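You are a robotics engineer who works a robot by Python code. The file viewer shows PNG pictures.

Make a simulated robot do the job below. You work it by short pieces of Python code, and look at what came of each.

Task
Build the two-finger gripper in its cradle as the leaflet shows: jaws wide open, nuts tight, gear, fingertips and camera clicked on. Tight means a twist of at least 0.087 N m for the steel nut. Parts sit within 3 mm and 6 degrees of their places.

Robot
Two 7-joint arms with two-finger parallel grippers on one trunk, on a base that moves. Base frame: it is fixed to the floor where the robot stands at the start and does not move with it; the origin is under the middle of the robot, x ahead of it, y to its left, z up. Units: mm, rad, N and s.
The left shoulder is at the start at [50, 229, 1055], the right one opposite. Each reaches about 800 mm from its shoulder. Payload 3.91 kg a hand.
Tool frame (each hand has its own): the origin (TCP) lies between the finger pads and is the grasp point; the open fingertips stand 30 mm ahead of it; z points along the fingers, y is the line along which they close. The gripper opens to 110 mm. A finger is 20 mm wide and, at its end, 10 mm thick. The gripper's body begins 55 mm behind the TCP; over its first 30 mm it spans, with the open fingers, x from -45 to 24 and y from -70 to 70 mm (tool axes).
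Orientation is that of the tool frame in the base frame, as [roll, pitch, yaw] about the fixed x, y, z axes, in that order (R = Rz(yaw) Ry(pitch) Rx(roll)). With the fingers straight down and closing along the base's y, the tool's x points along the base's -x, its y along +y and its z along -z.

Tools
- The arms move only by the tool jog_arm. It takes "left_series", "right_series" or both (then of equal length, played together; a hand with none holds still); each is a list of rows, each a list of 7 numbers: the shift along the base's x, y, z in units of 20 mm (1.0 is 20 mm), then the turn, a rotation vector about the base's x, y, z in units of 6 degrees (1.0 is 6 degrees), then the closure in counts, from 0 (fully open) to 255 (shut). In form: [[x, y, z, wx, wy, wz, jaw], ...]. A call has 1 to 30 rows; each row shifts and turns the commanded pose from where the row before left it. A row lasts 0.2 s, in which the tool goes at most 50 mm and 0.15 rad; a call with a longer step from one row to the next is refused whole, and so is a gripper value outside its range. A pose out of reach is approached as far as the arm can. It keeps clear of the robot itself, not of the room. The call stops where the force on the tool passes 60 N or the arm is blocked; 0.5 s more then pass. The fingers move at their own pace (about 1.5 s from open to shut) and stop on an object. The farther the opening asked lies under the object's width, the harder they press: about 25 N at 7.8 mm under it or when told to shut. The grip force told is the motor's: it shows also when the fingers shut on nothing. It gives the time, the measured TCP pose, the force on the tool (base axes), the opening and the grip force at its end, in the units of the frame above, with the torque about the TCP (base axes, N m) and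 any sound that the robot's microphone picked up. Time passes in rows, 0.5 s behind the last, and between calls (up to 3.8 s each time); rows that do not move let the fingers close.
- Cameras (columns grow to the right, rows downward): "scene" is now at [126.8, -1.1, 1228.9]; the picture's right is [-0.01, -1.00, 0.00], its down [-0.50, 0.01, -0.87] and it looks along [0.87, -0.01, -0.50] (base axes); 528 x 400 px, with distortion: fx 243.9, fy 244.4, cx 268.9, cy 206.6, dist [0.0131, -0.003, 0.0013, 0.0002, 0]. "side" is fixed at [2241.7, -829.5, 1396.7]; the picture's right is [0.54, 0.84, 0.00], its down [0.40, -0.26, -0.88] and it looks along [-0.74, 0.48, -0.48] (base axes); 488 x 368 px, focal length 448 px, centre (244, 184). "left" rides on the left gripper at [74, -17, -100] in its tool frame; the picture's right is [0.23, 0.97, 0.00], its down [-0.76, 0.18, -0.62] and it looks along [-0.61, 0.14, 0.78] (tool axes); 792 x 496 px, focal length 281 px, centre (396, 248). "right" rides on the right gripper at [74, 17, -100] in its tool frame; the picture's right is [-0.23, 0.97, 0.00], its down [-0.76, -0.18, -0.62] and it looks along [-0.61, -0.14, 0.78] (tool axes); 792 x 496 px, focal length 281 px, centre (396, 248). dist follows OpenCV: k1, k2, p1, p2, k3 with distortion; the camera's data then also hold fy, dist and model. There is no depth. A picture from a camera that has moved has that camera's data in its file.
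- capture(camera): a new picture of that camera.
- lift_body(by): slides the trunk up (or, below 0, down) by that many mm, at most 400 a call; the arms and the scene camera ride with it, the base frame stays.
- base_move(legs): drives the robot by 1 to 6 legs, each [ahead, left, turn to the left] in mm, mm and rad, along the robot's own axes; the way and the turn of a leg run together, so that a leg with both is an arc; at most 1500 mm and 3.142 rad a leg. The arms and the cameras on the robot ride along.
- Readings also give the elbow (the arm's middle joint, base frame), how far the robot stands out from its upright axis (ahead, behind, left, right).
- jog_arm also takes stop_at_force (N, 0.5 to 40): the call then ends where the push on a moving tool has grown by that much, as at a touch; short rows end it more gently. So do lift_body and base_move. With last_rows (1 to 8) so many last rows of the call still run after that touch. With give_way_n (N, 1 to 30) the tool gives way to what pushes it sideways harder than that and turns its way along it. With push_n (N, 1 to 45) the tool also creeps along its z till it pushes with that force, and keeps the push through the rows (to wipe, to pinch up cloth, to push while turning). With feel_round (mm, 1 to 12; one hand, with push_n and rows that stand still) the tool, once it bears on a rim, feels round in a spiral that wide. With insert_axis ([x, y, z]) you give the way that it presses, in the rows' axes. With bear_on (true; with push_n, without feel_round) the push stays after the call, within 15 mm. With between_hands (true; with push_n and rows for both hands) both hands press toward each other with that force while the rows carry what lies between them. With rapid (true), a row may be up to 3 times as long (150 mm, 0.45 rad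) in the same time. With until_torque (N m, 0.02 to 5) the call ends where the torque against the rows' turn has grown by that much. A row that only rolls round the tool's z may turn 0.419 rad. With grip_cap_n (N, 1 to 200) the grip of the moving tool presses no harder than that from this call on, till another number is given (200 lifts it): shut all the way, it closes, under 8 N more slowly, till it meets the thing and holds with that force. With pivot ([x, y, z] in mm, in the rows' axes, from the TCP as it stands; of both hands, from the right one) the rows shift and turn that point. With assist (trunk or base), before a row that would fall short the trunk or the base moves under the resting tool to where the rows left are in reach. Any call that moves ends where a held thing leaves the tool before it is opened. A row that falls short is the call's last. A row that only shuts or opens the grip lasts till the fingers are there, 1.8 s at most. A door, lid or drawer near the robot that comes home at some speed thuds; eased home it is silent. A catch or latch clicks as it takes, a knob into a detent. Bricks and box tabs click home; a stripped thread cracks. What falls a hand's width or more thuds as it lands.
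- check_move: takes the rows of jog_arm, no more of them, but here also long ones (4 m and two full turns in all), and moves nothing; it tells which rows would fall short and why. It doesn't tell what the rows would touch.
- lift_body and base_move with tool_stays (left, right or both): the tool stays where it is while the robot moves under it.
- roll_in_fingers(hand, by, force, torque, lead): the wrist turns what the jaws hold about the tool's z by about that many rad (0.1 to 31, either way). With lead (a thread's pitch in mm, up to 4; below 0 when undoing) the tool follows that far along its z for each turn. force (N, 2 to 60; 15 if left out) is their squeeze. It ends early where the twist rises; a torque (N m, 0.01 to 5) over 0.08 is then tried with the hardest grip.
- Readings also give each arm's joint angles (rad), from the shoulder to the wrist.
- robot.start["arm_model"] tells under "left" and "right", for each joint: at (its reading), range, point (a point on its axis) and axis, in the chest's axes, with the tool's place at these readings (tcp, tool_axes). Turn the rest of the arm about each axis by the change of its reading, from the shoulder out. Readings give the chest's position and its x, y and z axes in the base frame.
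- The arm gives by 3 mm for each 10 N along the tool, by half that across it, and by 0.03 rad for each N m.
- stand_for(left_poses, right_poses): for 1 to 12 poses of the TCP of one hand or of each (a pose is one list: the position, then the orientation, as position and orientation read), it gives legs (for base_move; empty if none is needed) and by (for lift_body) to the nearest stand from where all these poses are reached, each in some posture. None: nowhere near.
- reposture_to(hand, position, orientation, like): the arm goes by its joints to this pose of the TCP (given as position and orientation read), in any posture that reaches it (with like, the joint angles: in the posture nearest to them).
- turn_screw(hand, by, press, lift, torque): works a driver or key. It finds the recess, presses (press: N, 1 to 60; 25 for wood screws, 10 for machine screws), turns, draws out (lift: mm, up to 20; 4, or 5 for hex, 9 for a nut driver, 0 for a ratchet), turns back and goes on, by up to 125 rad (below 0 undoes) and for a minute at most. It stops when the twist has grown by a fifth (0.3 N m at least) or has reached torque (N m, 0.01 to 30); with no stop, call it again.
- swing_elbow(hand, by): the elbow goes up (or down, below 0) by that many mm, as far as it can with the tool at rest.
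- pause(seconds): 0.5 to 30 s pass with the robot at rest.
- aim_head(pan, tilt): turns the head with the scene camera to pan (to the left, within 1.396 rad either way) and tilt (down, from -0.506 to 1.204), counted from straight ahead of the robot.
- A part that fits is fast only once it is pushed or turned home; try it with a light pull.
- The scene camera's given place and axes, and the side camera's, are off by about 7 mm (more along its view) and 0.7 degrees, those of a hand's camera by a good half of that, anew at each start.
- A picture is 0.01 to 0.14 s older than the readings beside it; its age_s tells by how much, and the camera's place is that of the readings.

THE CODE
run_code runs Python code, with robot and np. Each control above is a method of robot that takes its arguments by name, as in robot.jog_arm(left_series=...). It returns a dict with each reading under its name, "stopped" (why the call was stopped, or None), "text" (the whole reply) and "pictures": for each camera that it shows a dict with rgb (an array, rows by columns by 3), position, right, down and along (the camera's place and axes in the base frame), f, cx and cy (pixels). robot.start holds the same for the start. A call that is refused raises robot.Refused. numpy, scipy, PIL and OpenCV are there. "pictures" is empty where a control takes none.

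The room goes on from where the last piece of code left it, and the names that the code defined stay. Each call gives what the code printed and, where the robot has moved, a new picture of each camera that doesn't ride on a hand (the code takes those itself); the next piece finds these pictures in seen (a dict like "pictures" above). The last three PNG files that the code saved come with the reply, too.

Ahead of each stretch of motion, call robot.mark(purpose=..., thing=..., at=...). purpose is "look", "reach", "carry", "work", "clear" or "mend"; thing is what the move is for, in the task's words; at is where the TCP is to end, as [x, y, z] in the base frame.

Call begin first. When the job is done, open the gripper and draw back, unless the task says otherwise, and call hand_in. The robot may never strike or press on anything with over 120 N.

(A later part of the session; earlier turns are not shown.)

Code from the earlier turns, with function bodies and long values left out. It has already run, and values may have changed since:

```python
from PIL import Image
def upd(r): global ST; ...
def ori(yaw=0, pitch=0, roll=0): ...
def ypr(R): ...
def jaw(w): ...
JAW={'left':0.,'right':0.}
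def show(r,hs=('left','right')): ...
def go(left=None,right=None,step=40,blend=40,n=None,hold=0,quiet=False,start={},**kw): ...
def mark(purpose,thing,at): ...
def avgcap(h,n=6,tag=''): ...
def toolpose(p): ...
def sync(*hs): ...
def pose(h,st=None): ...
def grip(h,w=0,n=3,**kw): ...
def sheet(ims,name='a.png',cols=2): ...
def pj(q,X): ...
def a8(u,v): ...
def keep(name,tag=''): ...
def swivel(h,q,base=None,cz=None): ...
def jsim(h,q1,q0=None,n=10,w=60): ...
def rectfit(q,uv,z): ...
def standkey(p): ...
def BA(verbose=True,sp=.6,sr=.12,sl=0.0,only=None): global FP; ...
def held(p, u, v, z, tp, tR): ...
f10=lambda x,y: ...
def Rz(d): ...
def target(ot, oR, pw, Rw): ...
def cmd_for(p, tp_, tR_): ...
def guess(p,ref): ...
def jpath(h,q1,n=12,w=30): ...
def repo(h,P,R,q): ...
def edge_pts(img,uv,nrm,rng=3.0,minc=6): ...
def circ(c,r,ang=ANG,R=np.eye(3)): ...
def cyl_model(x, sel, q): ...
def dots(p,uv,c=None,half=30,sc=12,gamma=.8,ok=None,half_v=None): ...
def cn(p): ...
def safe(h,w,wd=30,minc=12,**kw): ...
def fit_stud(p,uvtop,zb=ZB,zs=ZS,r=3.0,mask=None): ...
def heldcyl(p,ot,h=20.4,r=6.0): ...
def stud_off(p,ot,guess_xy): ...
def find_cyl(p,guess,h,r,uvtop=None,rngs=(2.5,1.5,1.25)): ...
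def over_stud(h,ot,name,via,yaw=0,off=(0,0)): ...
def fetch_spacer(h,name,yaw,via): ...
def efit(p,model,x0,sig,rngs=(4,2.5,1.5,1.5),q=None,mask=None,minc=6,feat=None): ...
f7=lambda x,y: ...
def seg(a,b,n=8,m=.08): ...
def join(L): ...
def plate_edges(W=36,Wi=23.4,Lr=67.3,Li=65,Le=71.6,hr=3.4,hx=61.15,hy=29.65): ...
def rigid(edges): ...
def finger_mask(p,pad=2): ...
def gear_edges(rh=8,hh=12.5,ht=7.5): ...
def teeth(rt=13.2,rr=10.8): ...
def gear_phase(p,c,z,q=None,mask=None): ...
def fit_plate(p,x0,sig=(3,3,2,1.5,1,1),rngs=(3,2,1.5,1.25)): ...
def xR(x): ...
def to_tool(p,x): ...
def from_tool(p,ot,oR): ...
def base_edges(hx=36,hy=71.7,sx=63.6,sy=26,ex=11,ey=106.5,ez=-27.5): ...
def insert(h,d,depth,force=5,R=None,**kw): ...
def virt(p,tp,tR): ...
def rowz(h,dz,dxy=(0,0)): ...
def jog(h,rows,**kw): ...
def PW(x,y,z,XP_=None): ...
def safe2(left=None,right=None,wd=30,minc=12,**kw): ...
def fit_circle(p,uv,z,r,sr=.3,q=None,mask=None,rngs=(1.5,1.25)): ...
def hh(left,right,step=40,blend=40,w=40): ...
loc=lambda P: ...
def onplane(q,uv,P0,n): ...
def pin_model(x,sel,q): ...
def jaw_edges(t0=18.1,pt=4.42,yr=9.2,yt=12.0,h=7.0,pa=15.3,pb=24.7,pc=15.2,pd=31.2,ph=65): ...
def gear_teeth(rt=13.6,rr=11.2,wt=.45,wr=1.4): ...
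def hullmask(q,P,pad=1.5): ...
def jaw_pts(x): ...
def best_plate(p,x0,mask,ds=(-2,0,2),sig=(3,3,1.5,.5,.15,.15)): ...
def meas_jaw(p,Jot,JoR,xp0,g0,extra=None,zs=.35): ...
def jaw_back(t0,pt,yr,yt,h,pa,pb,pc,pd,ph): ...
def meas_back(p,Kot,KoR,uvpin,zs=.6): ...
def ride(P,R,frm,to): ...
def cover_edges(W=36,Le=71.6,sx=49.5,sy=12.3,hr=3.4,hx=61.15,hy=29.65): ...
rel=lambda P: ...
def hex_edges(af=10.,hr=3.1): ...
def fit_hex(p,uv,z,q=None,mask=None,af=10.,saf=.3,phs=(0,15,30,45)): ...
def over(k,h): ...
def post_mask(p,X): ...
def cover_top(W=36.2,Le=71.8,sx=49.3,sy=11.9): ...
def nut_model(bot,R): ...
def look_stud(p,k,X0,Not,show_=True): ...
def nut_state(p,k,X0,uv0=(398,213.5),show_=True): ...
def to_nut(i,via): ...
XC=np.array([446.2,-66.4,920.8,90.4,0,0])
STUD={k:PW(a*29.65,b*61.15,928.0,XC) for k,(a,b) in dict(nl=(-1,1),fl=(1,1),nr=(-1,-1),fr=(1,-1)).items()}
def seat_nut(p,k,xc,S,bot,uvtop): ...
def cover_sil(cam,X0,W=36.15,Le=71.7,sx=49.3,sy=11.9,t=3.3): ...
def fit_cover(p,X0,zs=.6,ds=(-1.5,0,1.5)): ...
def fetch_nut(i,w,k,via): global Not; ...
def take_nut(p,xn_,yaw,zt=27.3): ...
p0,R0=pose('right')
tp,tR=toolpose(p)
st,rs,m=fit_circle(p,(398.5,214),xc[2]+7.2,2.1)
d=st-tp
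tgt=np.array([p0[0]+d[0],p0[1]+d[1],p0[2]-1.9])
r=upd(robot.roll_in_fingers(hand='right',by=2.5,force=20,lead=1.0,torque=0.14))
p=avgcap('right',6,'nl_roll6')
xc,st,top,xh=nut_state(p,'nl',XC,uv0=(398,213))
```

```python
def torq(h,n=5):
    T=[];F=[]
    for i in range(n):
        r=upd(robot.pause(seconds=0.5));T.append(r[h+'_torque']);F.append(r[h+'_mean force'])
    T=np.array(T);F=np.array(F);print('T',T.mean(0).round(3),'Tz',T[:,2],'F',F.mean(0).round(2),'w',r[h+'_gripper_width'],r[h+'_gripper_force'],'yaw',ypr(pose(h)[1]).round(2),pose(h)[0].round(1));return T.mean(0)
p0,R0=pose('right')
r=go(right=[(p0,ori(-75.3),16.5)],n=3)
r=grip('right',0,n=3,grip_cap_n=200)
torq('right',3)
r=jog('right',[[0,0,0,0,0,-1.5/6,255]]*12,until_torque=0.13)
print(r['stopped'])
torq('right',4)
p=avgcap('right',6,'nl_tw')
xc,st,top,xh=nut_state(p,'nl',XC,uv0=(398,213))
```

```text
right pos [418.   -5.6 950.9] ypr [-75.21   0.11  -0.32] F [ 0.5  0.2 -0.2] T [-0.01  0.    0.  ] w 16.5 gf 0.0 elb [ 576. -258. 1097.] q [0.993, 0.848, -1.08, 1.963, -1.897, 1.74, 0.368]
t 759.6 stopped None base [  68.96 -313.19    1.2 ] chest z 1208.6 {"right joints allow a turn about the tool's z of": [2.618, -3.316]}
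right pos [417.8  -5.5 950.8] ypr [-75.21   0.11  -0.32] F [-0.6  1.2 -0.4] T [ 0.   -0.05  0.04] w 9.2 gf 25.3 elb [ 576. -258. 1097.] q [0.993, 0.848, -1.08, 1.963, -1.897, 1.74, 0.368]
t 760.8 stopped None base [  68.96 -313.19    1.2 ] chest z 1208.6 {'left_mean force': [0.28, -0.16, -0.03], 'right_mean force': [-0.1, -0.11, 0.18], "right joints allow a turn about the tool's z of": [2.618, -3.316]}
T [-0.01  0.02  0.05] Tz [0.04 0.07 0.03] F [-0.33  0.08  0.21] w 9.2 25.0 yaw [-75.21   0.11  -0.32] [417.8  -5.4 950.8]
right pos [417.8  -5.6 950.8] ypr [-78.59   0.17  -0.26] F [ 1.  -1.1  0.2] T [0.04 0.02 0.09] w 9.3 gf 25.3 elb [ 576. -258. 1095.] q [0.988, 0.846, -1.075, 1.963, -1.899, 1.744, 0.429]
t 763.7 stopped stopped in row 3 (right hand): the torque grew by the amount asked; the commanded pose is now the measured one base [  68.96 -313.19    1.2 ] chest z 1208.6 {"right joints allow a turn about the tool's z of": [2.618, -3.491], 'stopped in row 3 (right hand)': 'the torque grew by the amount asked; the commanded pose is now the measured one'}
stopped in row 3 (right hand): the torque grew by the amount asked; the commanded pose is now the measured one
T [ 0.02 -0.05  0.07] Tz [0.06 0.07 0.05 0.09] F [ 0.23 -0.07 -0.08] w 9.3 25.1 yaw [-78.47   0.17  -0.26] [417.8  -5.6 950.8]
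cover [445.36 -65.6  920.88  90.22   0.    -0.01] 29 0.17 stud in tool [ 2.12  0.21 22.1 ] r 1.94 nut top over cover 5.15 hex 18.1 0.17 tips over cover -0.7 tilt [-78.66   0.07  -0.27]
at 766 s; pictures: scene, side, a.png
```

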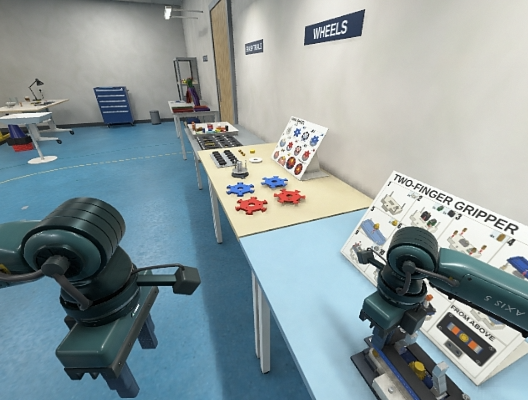

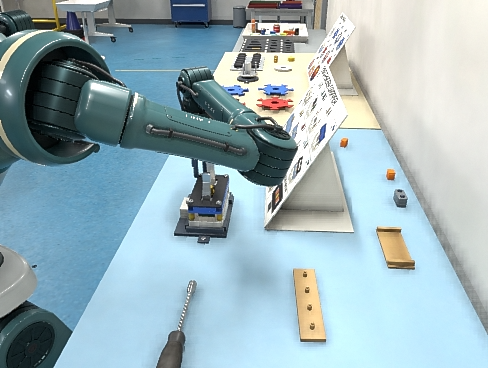

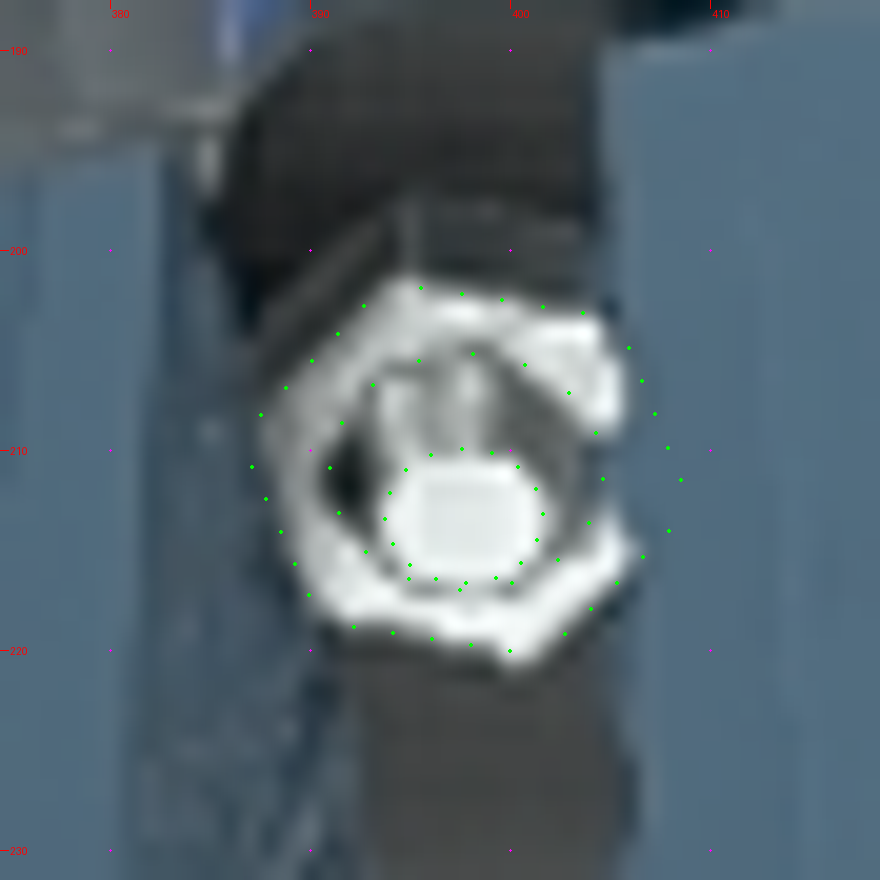

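```python
r=jog('right',[[0,0,0,0,0,-1.25/6,255]]*4)
torq('right',4)
p=avgcap('right',6,'nl_tw2')
xc,st,top,xh=nut_state(p,'nl',XC,uv0=(398,212))
```

```text
right pos [417.8  -5.8 950.8] ypr [-83.46  -0.    -0.32] F [ 0.2 -0.5  0.7] T [-0.01 -0.04  0.15] w 9.5 gf 25.3 elb [ 577. -256. 1095.] q [0.981, 0.845, -1.066, 1.965, -1.902, 1.747, 0.51]
t 766.8 stopped None base [  68.96 -313.19    1.2 ] chest z 1208.6 {"right joints allow a turn about the tool's z of": [2.618, -3.491]}
T [ 0.01 -0.01  0.09] Tz [0.07 0.13 0.08 0.09] F [-0.01  0.15  0.07] w 9.5 25.5 yaw [-83.46   0.11  -0.26] [417.8  -5.8 950.8]
cover [445.79 -67.7  920.49  90.31   0.     0.  ] 38 0.05 stud in tool [ 1.59  0.06 23.09] r 1.94 nut top over cover 4.94 hex 12.1 0.18 tips over cover 0.3 tilt [-83.51   0.06  -0.34]
at 769 s; pictures: scene, side, a.png
```

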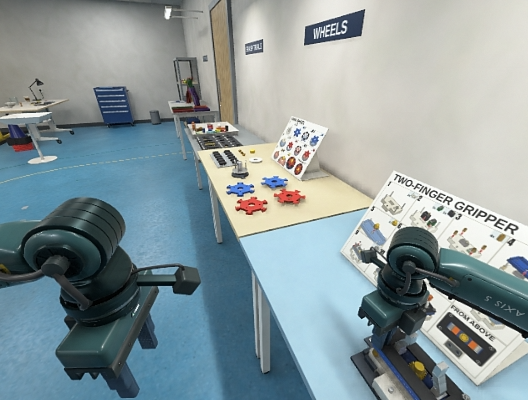

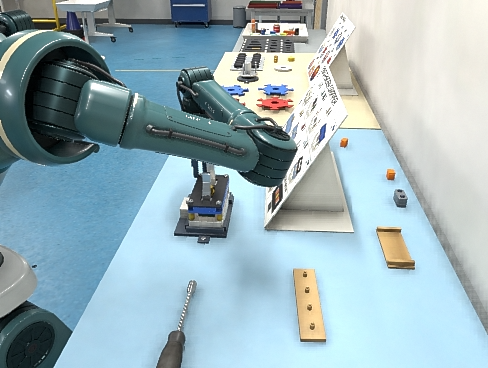

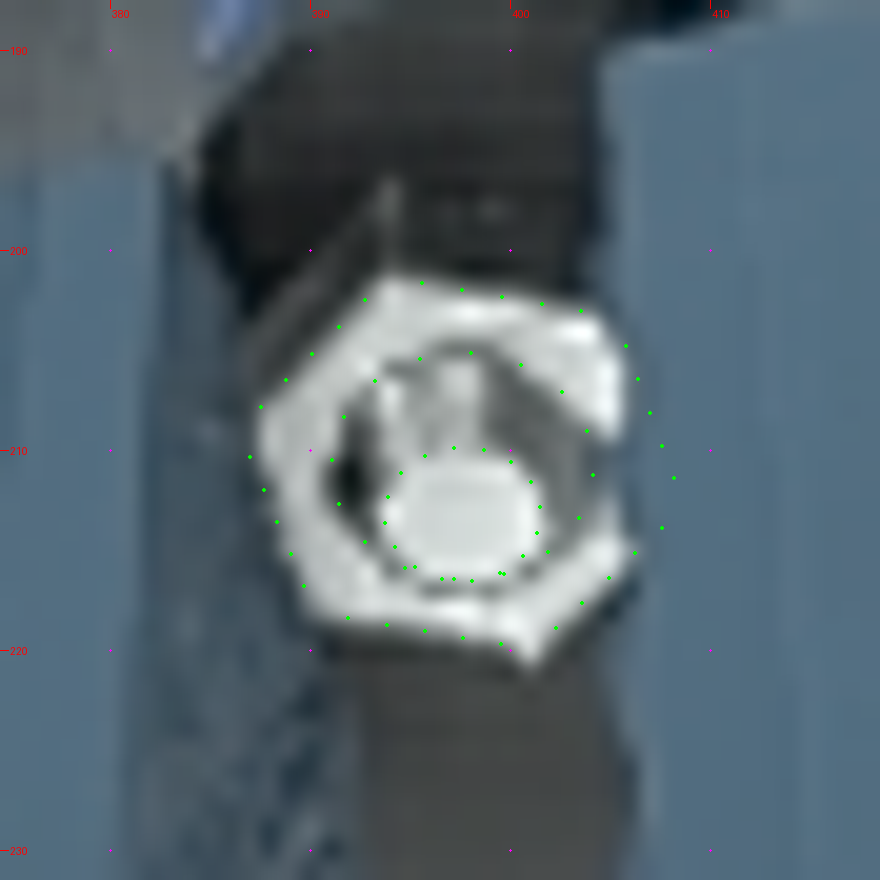

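```python
r=jog('right',[[0,0,0,0,0,-1.5/6,255]]*4)
torq('right',5)
p=avgcap('right',6,'nl_tw3')
xc,st,top,xh=nut_state(p,'nl',XC,uv0=(398,212))
```

```text
right pos [417.7  -6.1 950.8] ypr [-89.42   0.06  -0.15] F [0.1 0.2 0. ] T [-0.   -0.01  0.13] w 9.6 gf 25.1 elb [ 575. -259. 1093.] q [0.974, 0.845, -1.058, 1.969, -1.908, 1.751, 0.614]
t 769.9 stopped None base [  68.96 -313.19    1.2 ] chest z 1208.6 {"right joints allow a turn about the tool's z of": [2.443, -3.665]}
T [-0.01 -0.01  0.07] Tz [0.06 0.09 0.04 0.05 0.09] F [ 0.09 -0.01 -0.06] w 9.6 25.8 yaw [-89.64  -0.    -0.15] [416.5  -6.9 949.6]
cover [446.66 -66.93 919.92  90.31   0.01   0.  ] 41 0.11 stud in tool [ 1.91  0.09 23.09] r 1.97 nut top over cover 5.01 hex 10.8 0.18 tips over cover 0.29 tilt [-89.53  -0.04  -0.21]
at 772 s; pictures: scene, side, a.png
```

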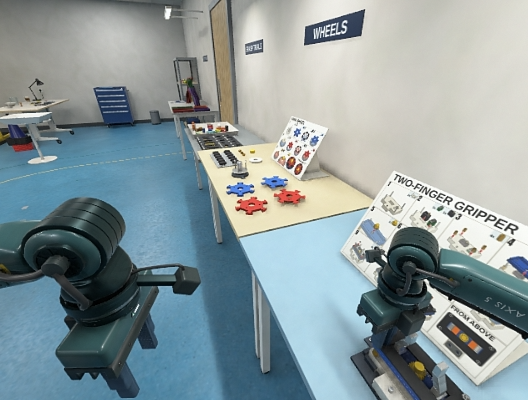

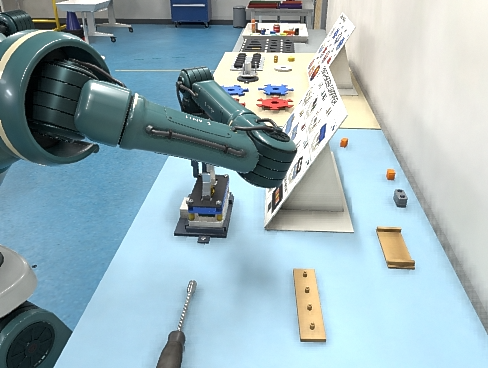

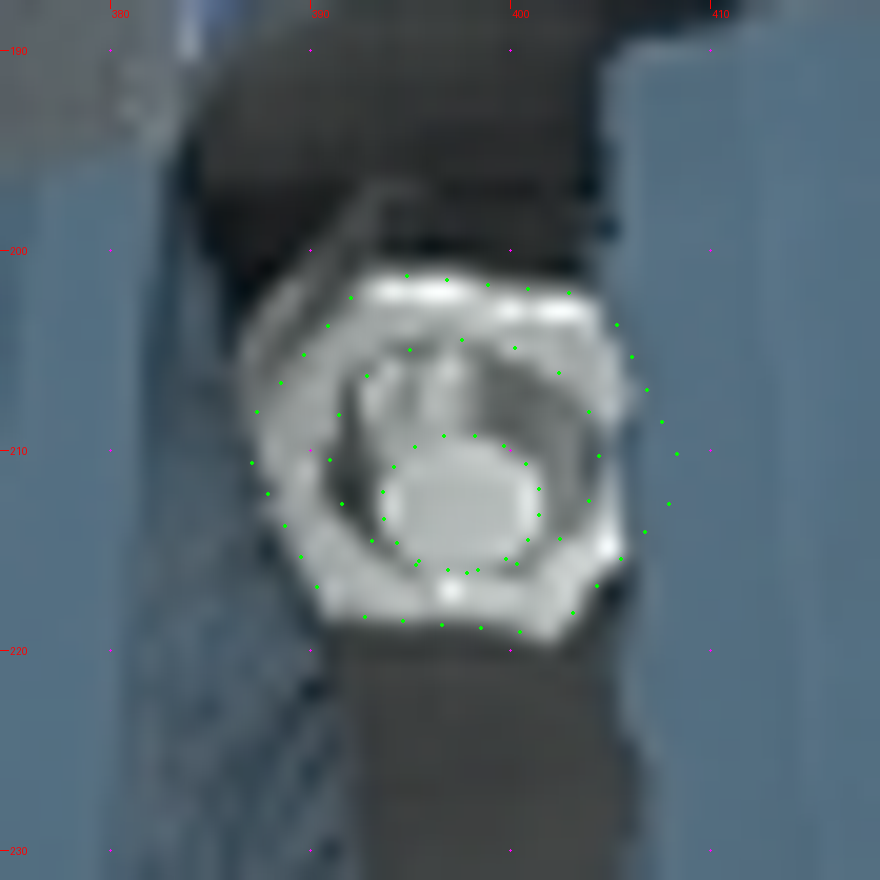

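```python
r=upd(robot.roll_in_fingers(hand='right',by=1.6,force=25,lead=1.0,torque=0.13));print(r['stopped'],{k:r.get(k) for k in ['fingers rolled','strokes']});sync('right');JAW['right']=jaw(17)
show(r,['right'])
p=avgcap('right',6,'nl_roll7')
xc,st,top,xh=nut_state(p,'nl',XC,uv0=(398,212))
```

```text
None {'fingers rolled': 1.606, 'strokes': 2}
right pos [415.8  -4.7 950.6] ypr [178.41   0.58   0.31] F [-0.4 -0.2 -0.5] T [0.05 0.   0.01] w 17.2 gf 0.1 elb [ 564. -254. 1064.] q [0.85, 0.778, -0.89, 1.958, -1.981, 1.854, 2.18]
t 779.3 stopped None base [  68.96 -313.19    1.2 ] chest z 1208.6 {'left_mean force': [0.03, 0.03, -0.19], 'right_mean force': [0.14, -0.19, 0.15], 'fingers rolled': 1.606, 'strokes': 2}
cover [446.6  -66.01 920.87  90.23  -0.    -0.09] 68 0.19 stud in tool [ 1.93  0.69 22.48] r 2.25 nut top over cover 5.89 hex 10.3 0.17 tips over cover -0.3 tilt [178.41   0.58   0.31]
at 779 s; pictures: scene, side, a.png
```

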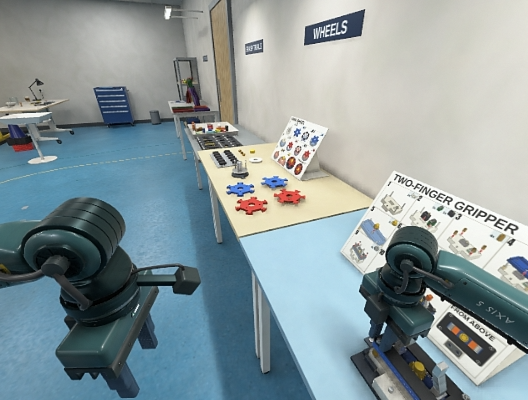

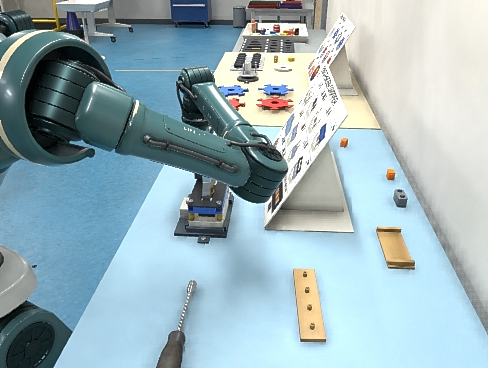

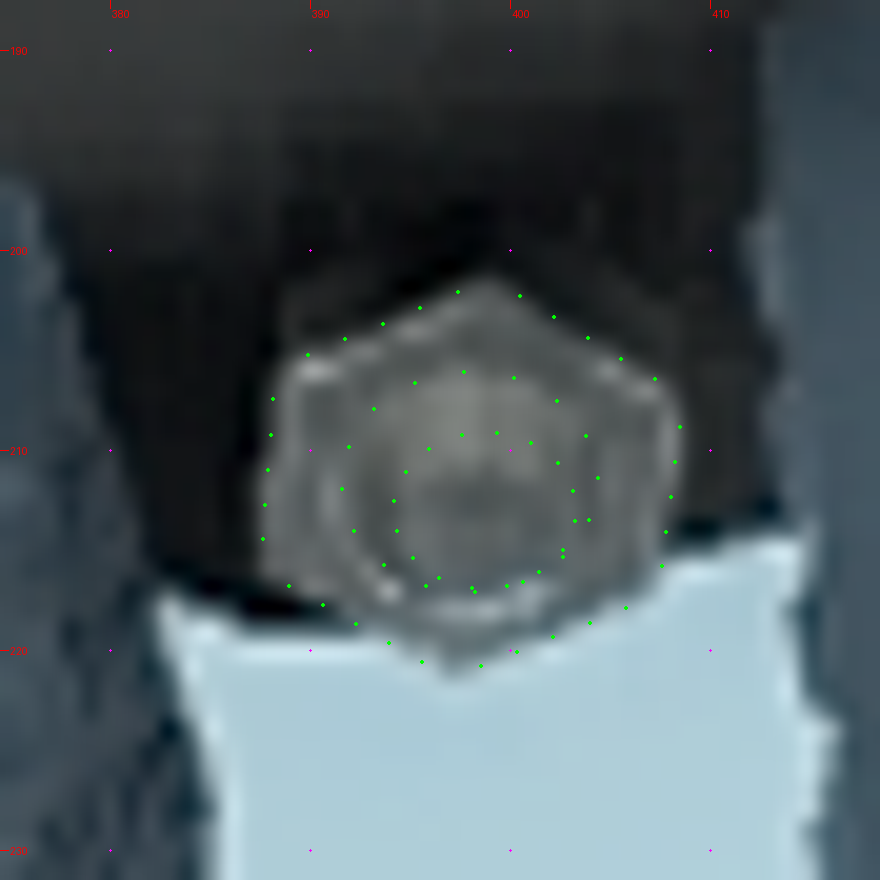

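```python
p0,R0=pose('right');tp,tR=toolpose(p)
st,rs,m=fit_circle(p,(398.3,215),xc[2]+7.2,2.1);print(st,rs,(tR.T@(st-tp)).round(2))
d=(st-tp)*0.7
r=go(right=[(np.array([p0[0]+d[0],p0[1]+d[1],p0[2]+0.3]),ori(161.5),17)],n=3)
r=grip('right',0,n=3)
r=jog('right',[[0,0,0,0,0,-2/6,255]]*9,until_torque=0.14)
print(r['stopped'])
p=avgcap('right',6,'nl_tw4')
xc,st,top,xh=nut_state(p,'nl',XC,uv0=(398,213))
```

```text
[416.86  -5.06 928.07] 1.9486194299480848 [ 1.31  0.25 22.49]
right pos [417.6  -4.3 951.5] ypr [161.84  -0.23  -0.03] F [-0.2 -0.1  0.7] T [ 0.01 -0.03 -0.01] w 17.2 gf 0.0 elb [ 570. -255. 1080.] q [0.922, 0.817, -0.99, 1.965, -1.946, 1.798, 2.499]
t 780.4 stopped None base [  68.96 -313.19    1.2 ] chest z 1208.5 {"right joints allow a turn about the tool's z of": [0.524, -5.585]}
right pos [417.6  -4.2 951.5] ypr [161.72  -0.23  -0.09] F [-0.2  0.2  0. ] T [ 0.03 -0.04  0.  ] w 9.3 gf 25.4 elb [ 570. -255. 1080.] q [0.922, 0.817, -0.988, 1.965, -1.946, 1.798, 2.501]
t 781.3 stopped None base [  68.96 -313.19    1.2 ] chest z 1208.5 {'left_mean force': [-0.17, -0.05, -0.06], 'right_mean force': [-0.21, 0.05, 0.11], "right joints allow a turn about the tool's z of": [0.524, -5.585]}
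right pos [417.6  -4.2 951.5] ypr [157.83  -0.11  -0.09] F [-0.9 -1.2  0.4] T [-0.05 -0.01  0.02] w 9.3 gf 25.5 elb [ 569. -254. 1079.] q [0.916, 0.813, -0.981, 1.965, -1.95, 1.803, 2.567]
t 782.5 stopped stopped in row 3 (right hand): the torque grew by the amount asked; the commanded pose is now the measured one base [  68.96 -313.19    1.2 ] chest z 1208.5 {"right joints allow a turn about the tool's z of": [0.524, -5.585], 'stopped in row 3 (right hand)': 'the torque grew by the amount asked; the commanded pose is now the measured one'}
stopped in row 3 (right hand): the torque grew by the amount asked; the commanded pose is now the measured one
cover [446.01 -66.24 921.33  90.36  -0.03  -0.02] 54 0.1 stud in tool [ 2.01  0.47 23.17] r 2.57 nut top over cover 8.17 hex 10.2 0.19 tips over cover 0.37 tilt [157.81  -0.15   0.02]
at 782 s; pictures: scene, side, a.png
```

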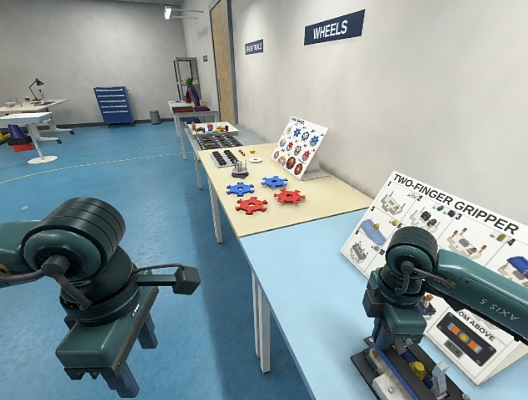

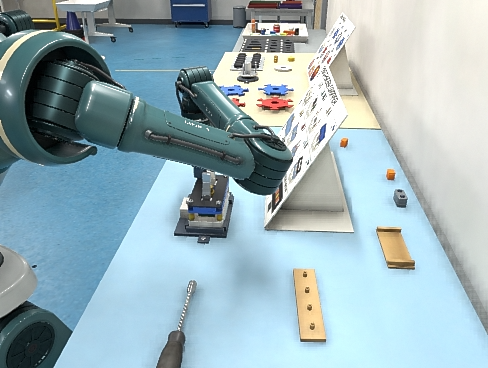

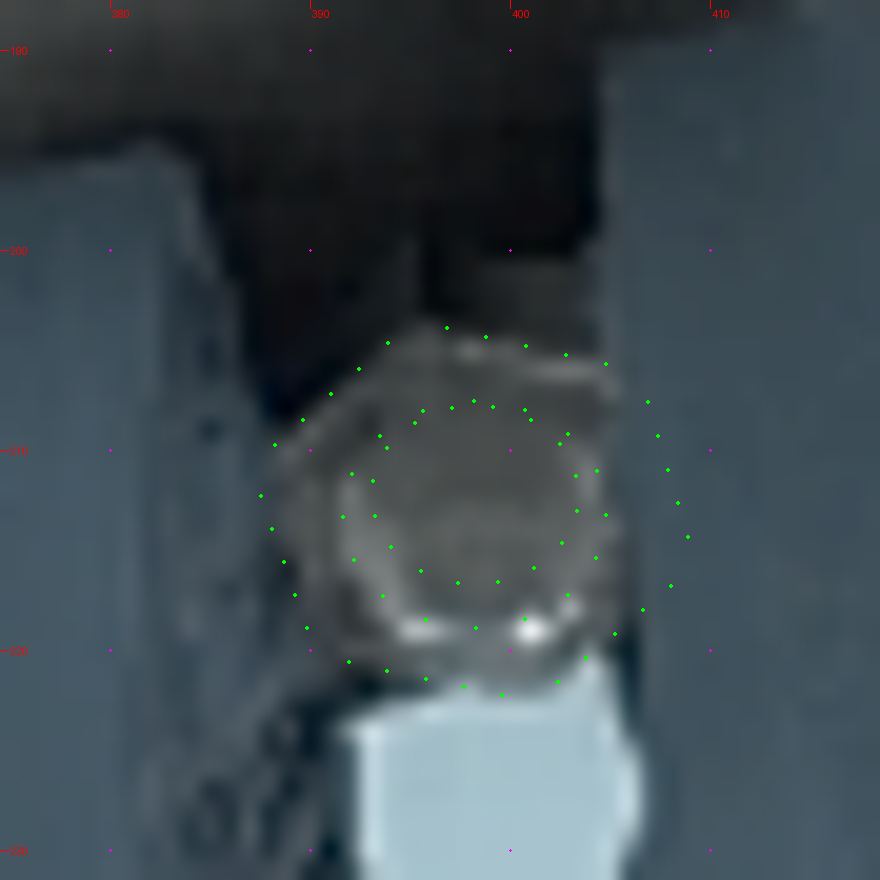

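```python
mark('clear','nut',pose('right')[0]+[0,0,15])
JAW['right']=jaw(17)
rows=[[0]*6+[jaw(17)]]*2+[[0,0,3/20,0,0,2/6,jaw(17)]]*5
r=jog('right',rows,until_torque=0.05)
print('control:',r['stopped'])
print(STUD)
tg=np.array([STUD['nr'][0],STUD['nr'][1],962.])
mark('reach','nut',tg)
p0,R0=pose('right')
r=go(right=[(np.array([404,-35,969.]),ori(169),17),(np.array([404,-100,969.]),ori(170),17),(tg,ori(171),17)],step=25,blend=25)
p=avgcap('right',6,'nr_hover')
xc,inf=fit_cover(p,XC);print(xc,inf['n'],inf['mad'])
s_=PW(-61.15,29.65,7.2,xc);print(s_,pj(cn(p),s_))
Image.fromarray(p['rgb']).resize((1584,992)).save('full.png')
```

```text
right pos [417.1  -3.  965. ] ypr [167.62  -0.06  -0.09] F [0.3 0.5 0.8] T [ 0.01 -0.02 -0.02] w 17.6 gf 0.1 elb [ 573. -252. 1095.] q [0.981, 0.829, -1.016, 1.972, -1.897, 1.801, 2.412]
t 784.6 stopped None base [  68.96 -313.19    1.2 ] chest z 1208.6 {"right joints allow a turn about the tool's z of": [0.698, -5.411]}
control: None
{'nl': array([416.12,  -5.46, 928.  ]), 'fl': array([475.42,  -5.04, 928.  ]), 'nr': array([ 416.98, -127.76,  928.  ]), 'fr': array([ 476.28, -127.34,  928.  ])}
right pos [ 416.5 -127.7  961.5] ypr [171.18  -0.06  -0.09] F [0.3 1.  1. ] T [-0.02  0.03 -0.01] w 17.6 gf 0.1 elb [ 602. -362. 1125.] q [0.785, 1.203, -0.955, 2.4, -1.847, 1.67, 2.457]
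t 786.6 stopped None base [  68.96 -313.19    1.2 ] chest z 1208.6 {"right joints allow a turn about the tool's z of": [0.524, -5.411]}
[445.73 -66.69 922.27  90.46  -0.01  -0.04] 92 0.21
[384.35 -37.53   7.2 ] [[375.1   79.95]]
at 787 s; pictures: scene, side, full.png
```

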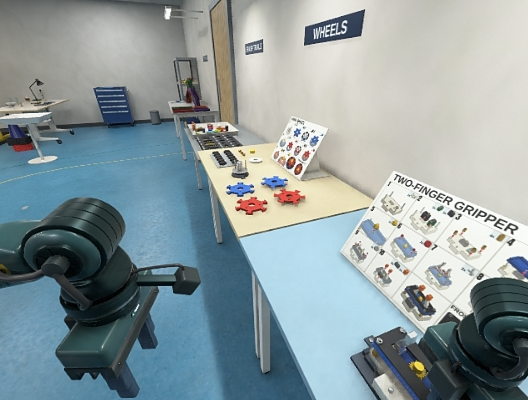

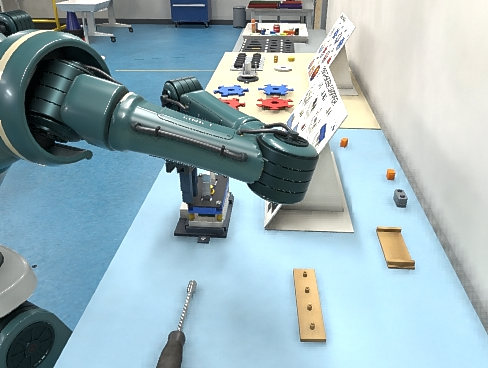

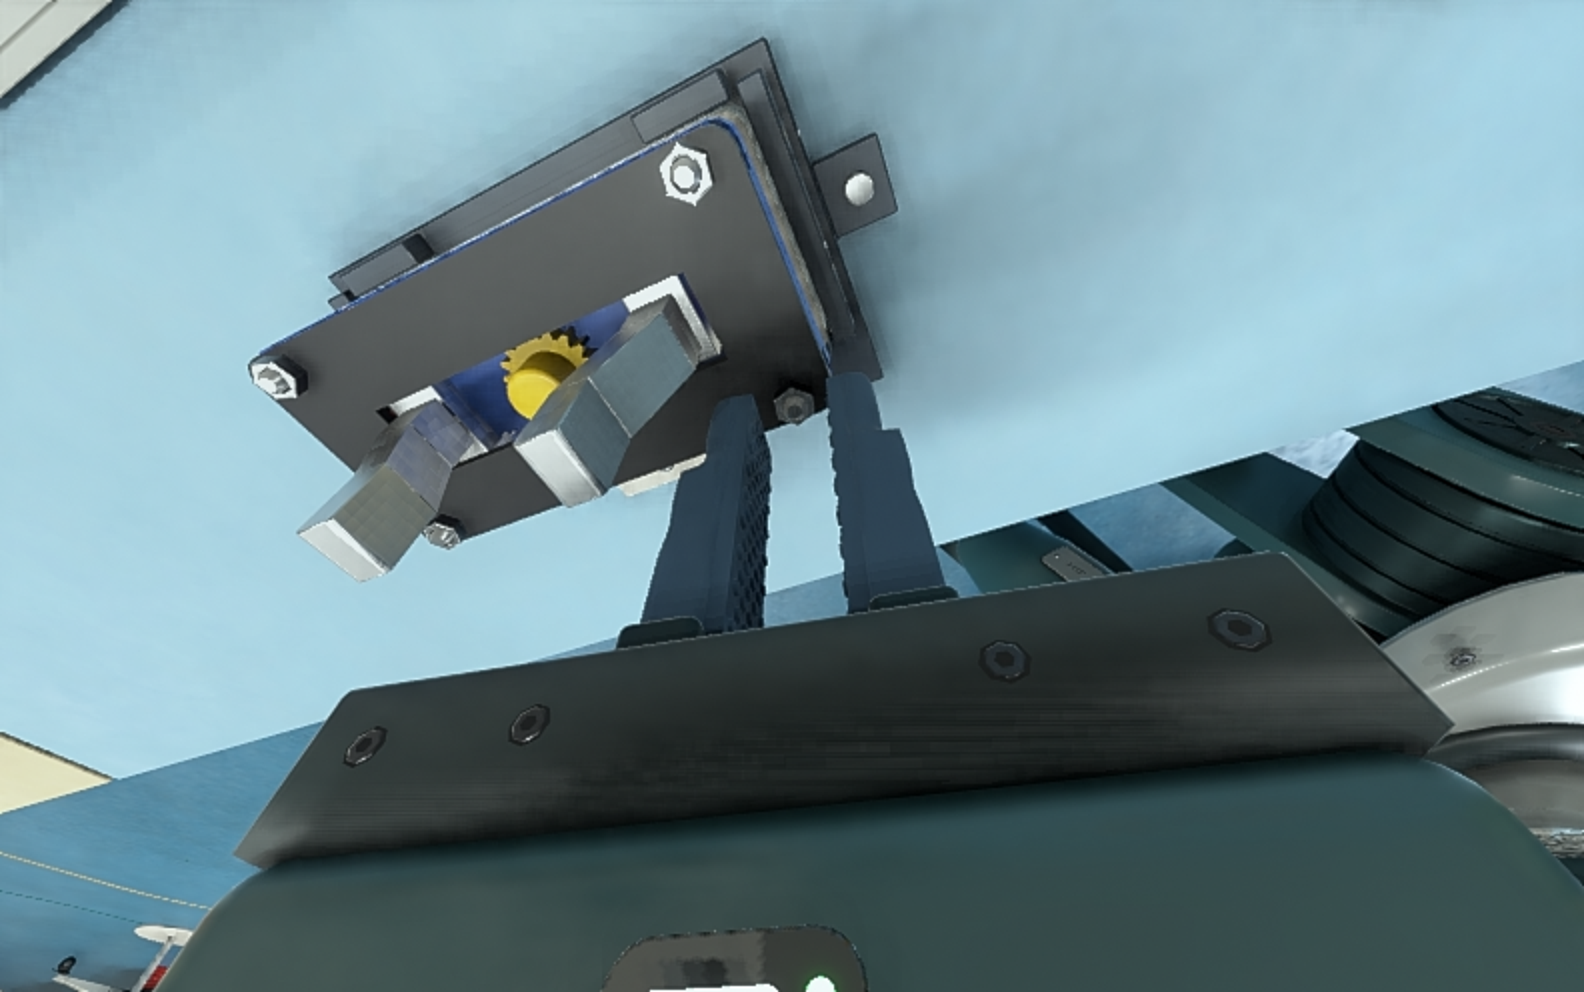

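```python
tp,tR=toolpose(p)
xh,ih=fit_hex(p,(397.3,202.8),xc[2]+4.5,mask=finger_mask(p,.5));print(xh.round(2),ih['mad'],(tR.T@(xh[:3]-tp)).round(2),'tips',tp[2]-30-xc[2])
sheet([dots(p,ih['uv'],c=(397,203),half=22,sc=20,gamma=.6)])
```

```text
[ 416.81 -127.62  926.77   17.09   -0.      0.     10.18    3.14] 0.14 [ 0.69 -0.49 35.17] tips 9.669841837147942
at 787 s; pictures: a.png
```

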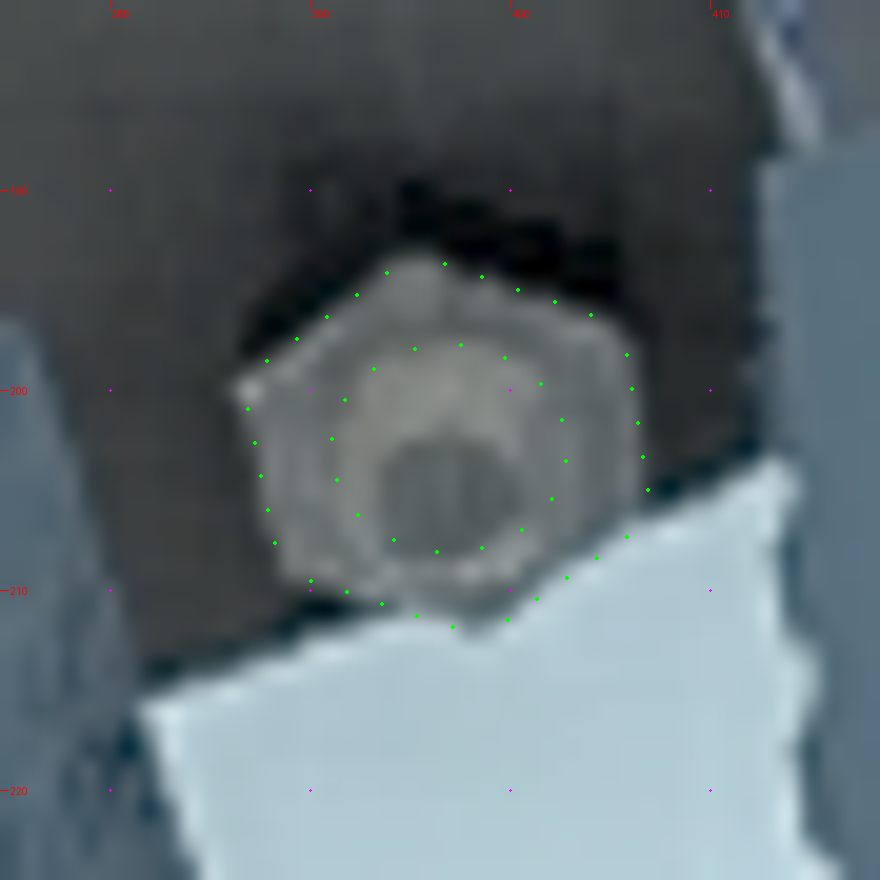

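```python
d=xh[:2]-tp[:2]
r=insert('right',d,8.7,force=5,R=ori(168.5))
p=avgcap('right',6,'nr_low')
xc,st,top,xh=nut_state(p,'nr',XC,uv0=(398,212.5),show_=False)
tips=toolpose(p)[0][2]-30-xc[2]
if -0.2<tips<1.6 and not r['stopped']:
    mark('work','nut',pose('right')[0])
    r=grip('right',0,n=3)
    r=jog('right',[[0,0,0,0,0,-2/6,255]]*9,until_torque=0.14)
    print(r['stopped'])
    p=avgcap('right',6,'nr_tw')
    xc,st,top,xh=nut_state(p,'nr',XC,uv0=(398,212.5))
```

```text
right pos [ 416.5 -128.2  952.9] ypr [168.31  -0.06  -0.09] F [0.4 0.3 0.2] T [-0.02 -0.02  0.02] w 17.6 gf 0.0 elb [ 603. -366. 1124.] q [0.761, 1.203, -0.965, 2.391, -1.873, 1.651, 2.499]
t 787.8 stopped None base [  68.96 -313.19    1.2 ] chest z 1208.6 {"right joints allow a turn about the tool's z of": [0.524, -5.411]}
went [  0.8   -0.41 -11.38] [168.36  -0.08   0.1 ]
cover [446.1  -66.98 919.41  90.33   0.01  -0.05] 84 0.22 stud in tool [ 0.29 -0.66 23.95] r 1.9 nut top over cover 4.81 hex 19.3 0.11 tips over cover 1.15 tilt [168.36  -0.08   0.1 ]
right pos [ 417.6 -126.2  952.5] ypr [168.31  -0.06  -0.15] F [0.8 2.8 0.4] T [ 0.09 -0.   -0.01] w 9.1 gf 25.2 elb [ 603. -366. 1124.] q [0.761, 1.203, -0.965, 2.391, -1.874, 1.649, 2.499]
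t 788.7 stopped None base [  68.96 -313.19    1.2 ] chest z 1208.6 {'left_mean force': [0.02, -0.05, -0.15], 'right_mean force': [-1.61, 1.28, 0.13], "right joints allow a turn about the tool's z of": [0.524, -5.411]}
right pos [ 417.7 -126.4  952.5] ypr [162.58   0.4   -0.21] F [1.4 1.7 0. ] T [-0.05  0.05  0.07] w 9.2 gf 24.9 elb [ 601. -366. 1121.] q [0.752, 1.204, -0.955, 2.391, -1.873, 1.644, 2.594]
t 790.5 stopped stopped in row 4 (right hand): the torque grew by the amount asked; the commanded pose is now the measured one base [  69.03 -313.26    1.2 ] chest z 1208.7 {"right joints allow a turn about the tool's z of": [0.349, -5.585], 'stopped in row 4 (right hand)': 'the torque grew by the amount asked; the commanded pose is now the measured one'}
stopped in row 4 (right hand): the torque grew by the amount asked; the commanded pose is now the measured one
cover [444.38 -66.56 921.92  90.56  -0.    -0.02] 82 0.13 stud in tool [ 0.23  0.   23.96] r 1.93 nut top over cover 4.94 hex 14.7 0.18 tips over cover 1.16 tilt [162.63   0.4   -0.18]
at 790 s; pictures: scene, side, a.png
```

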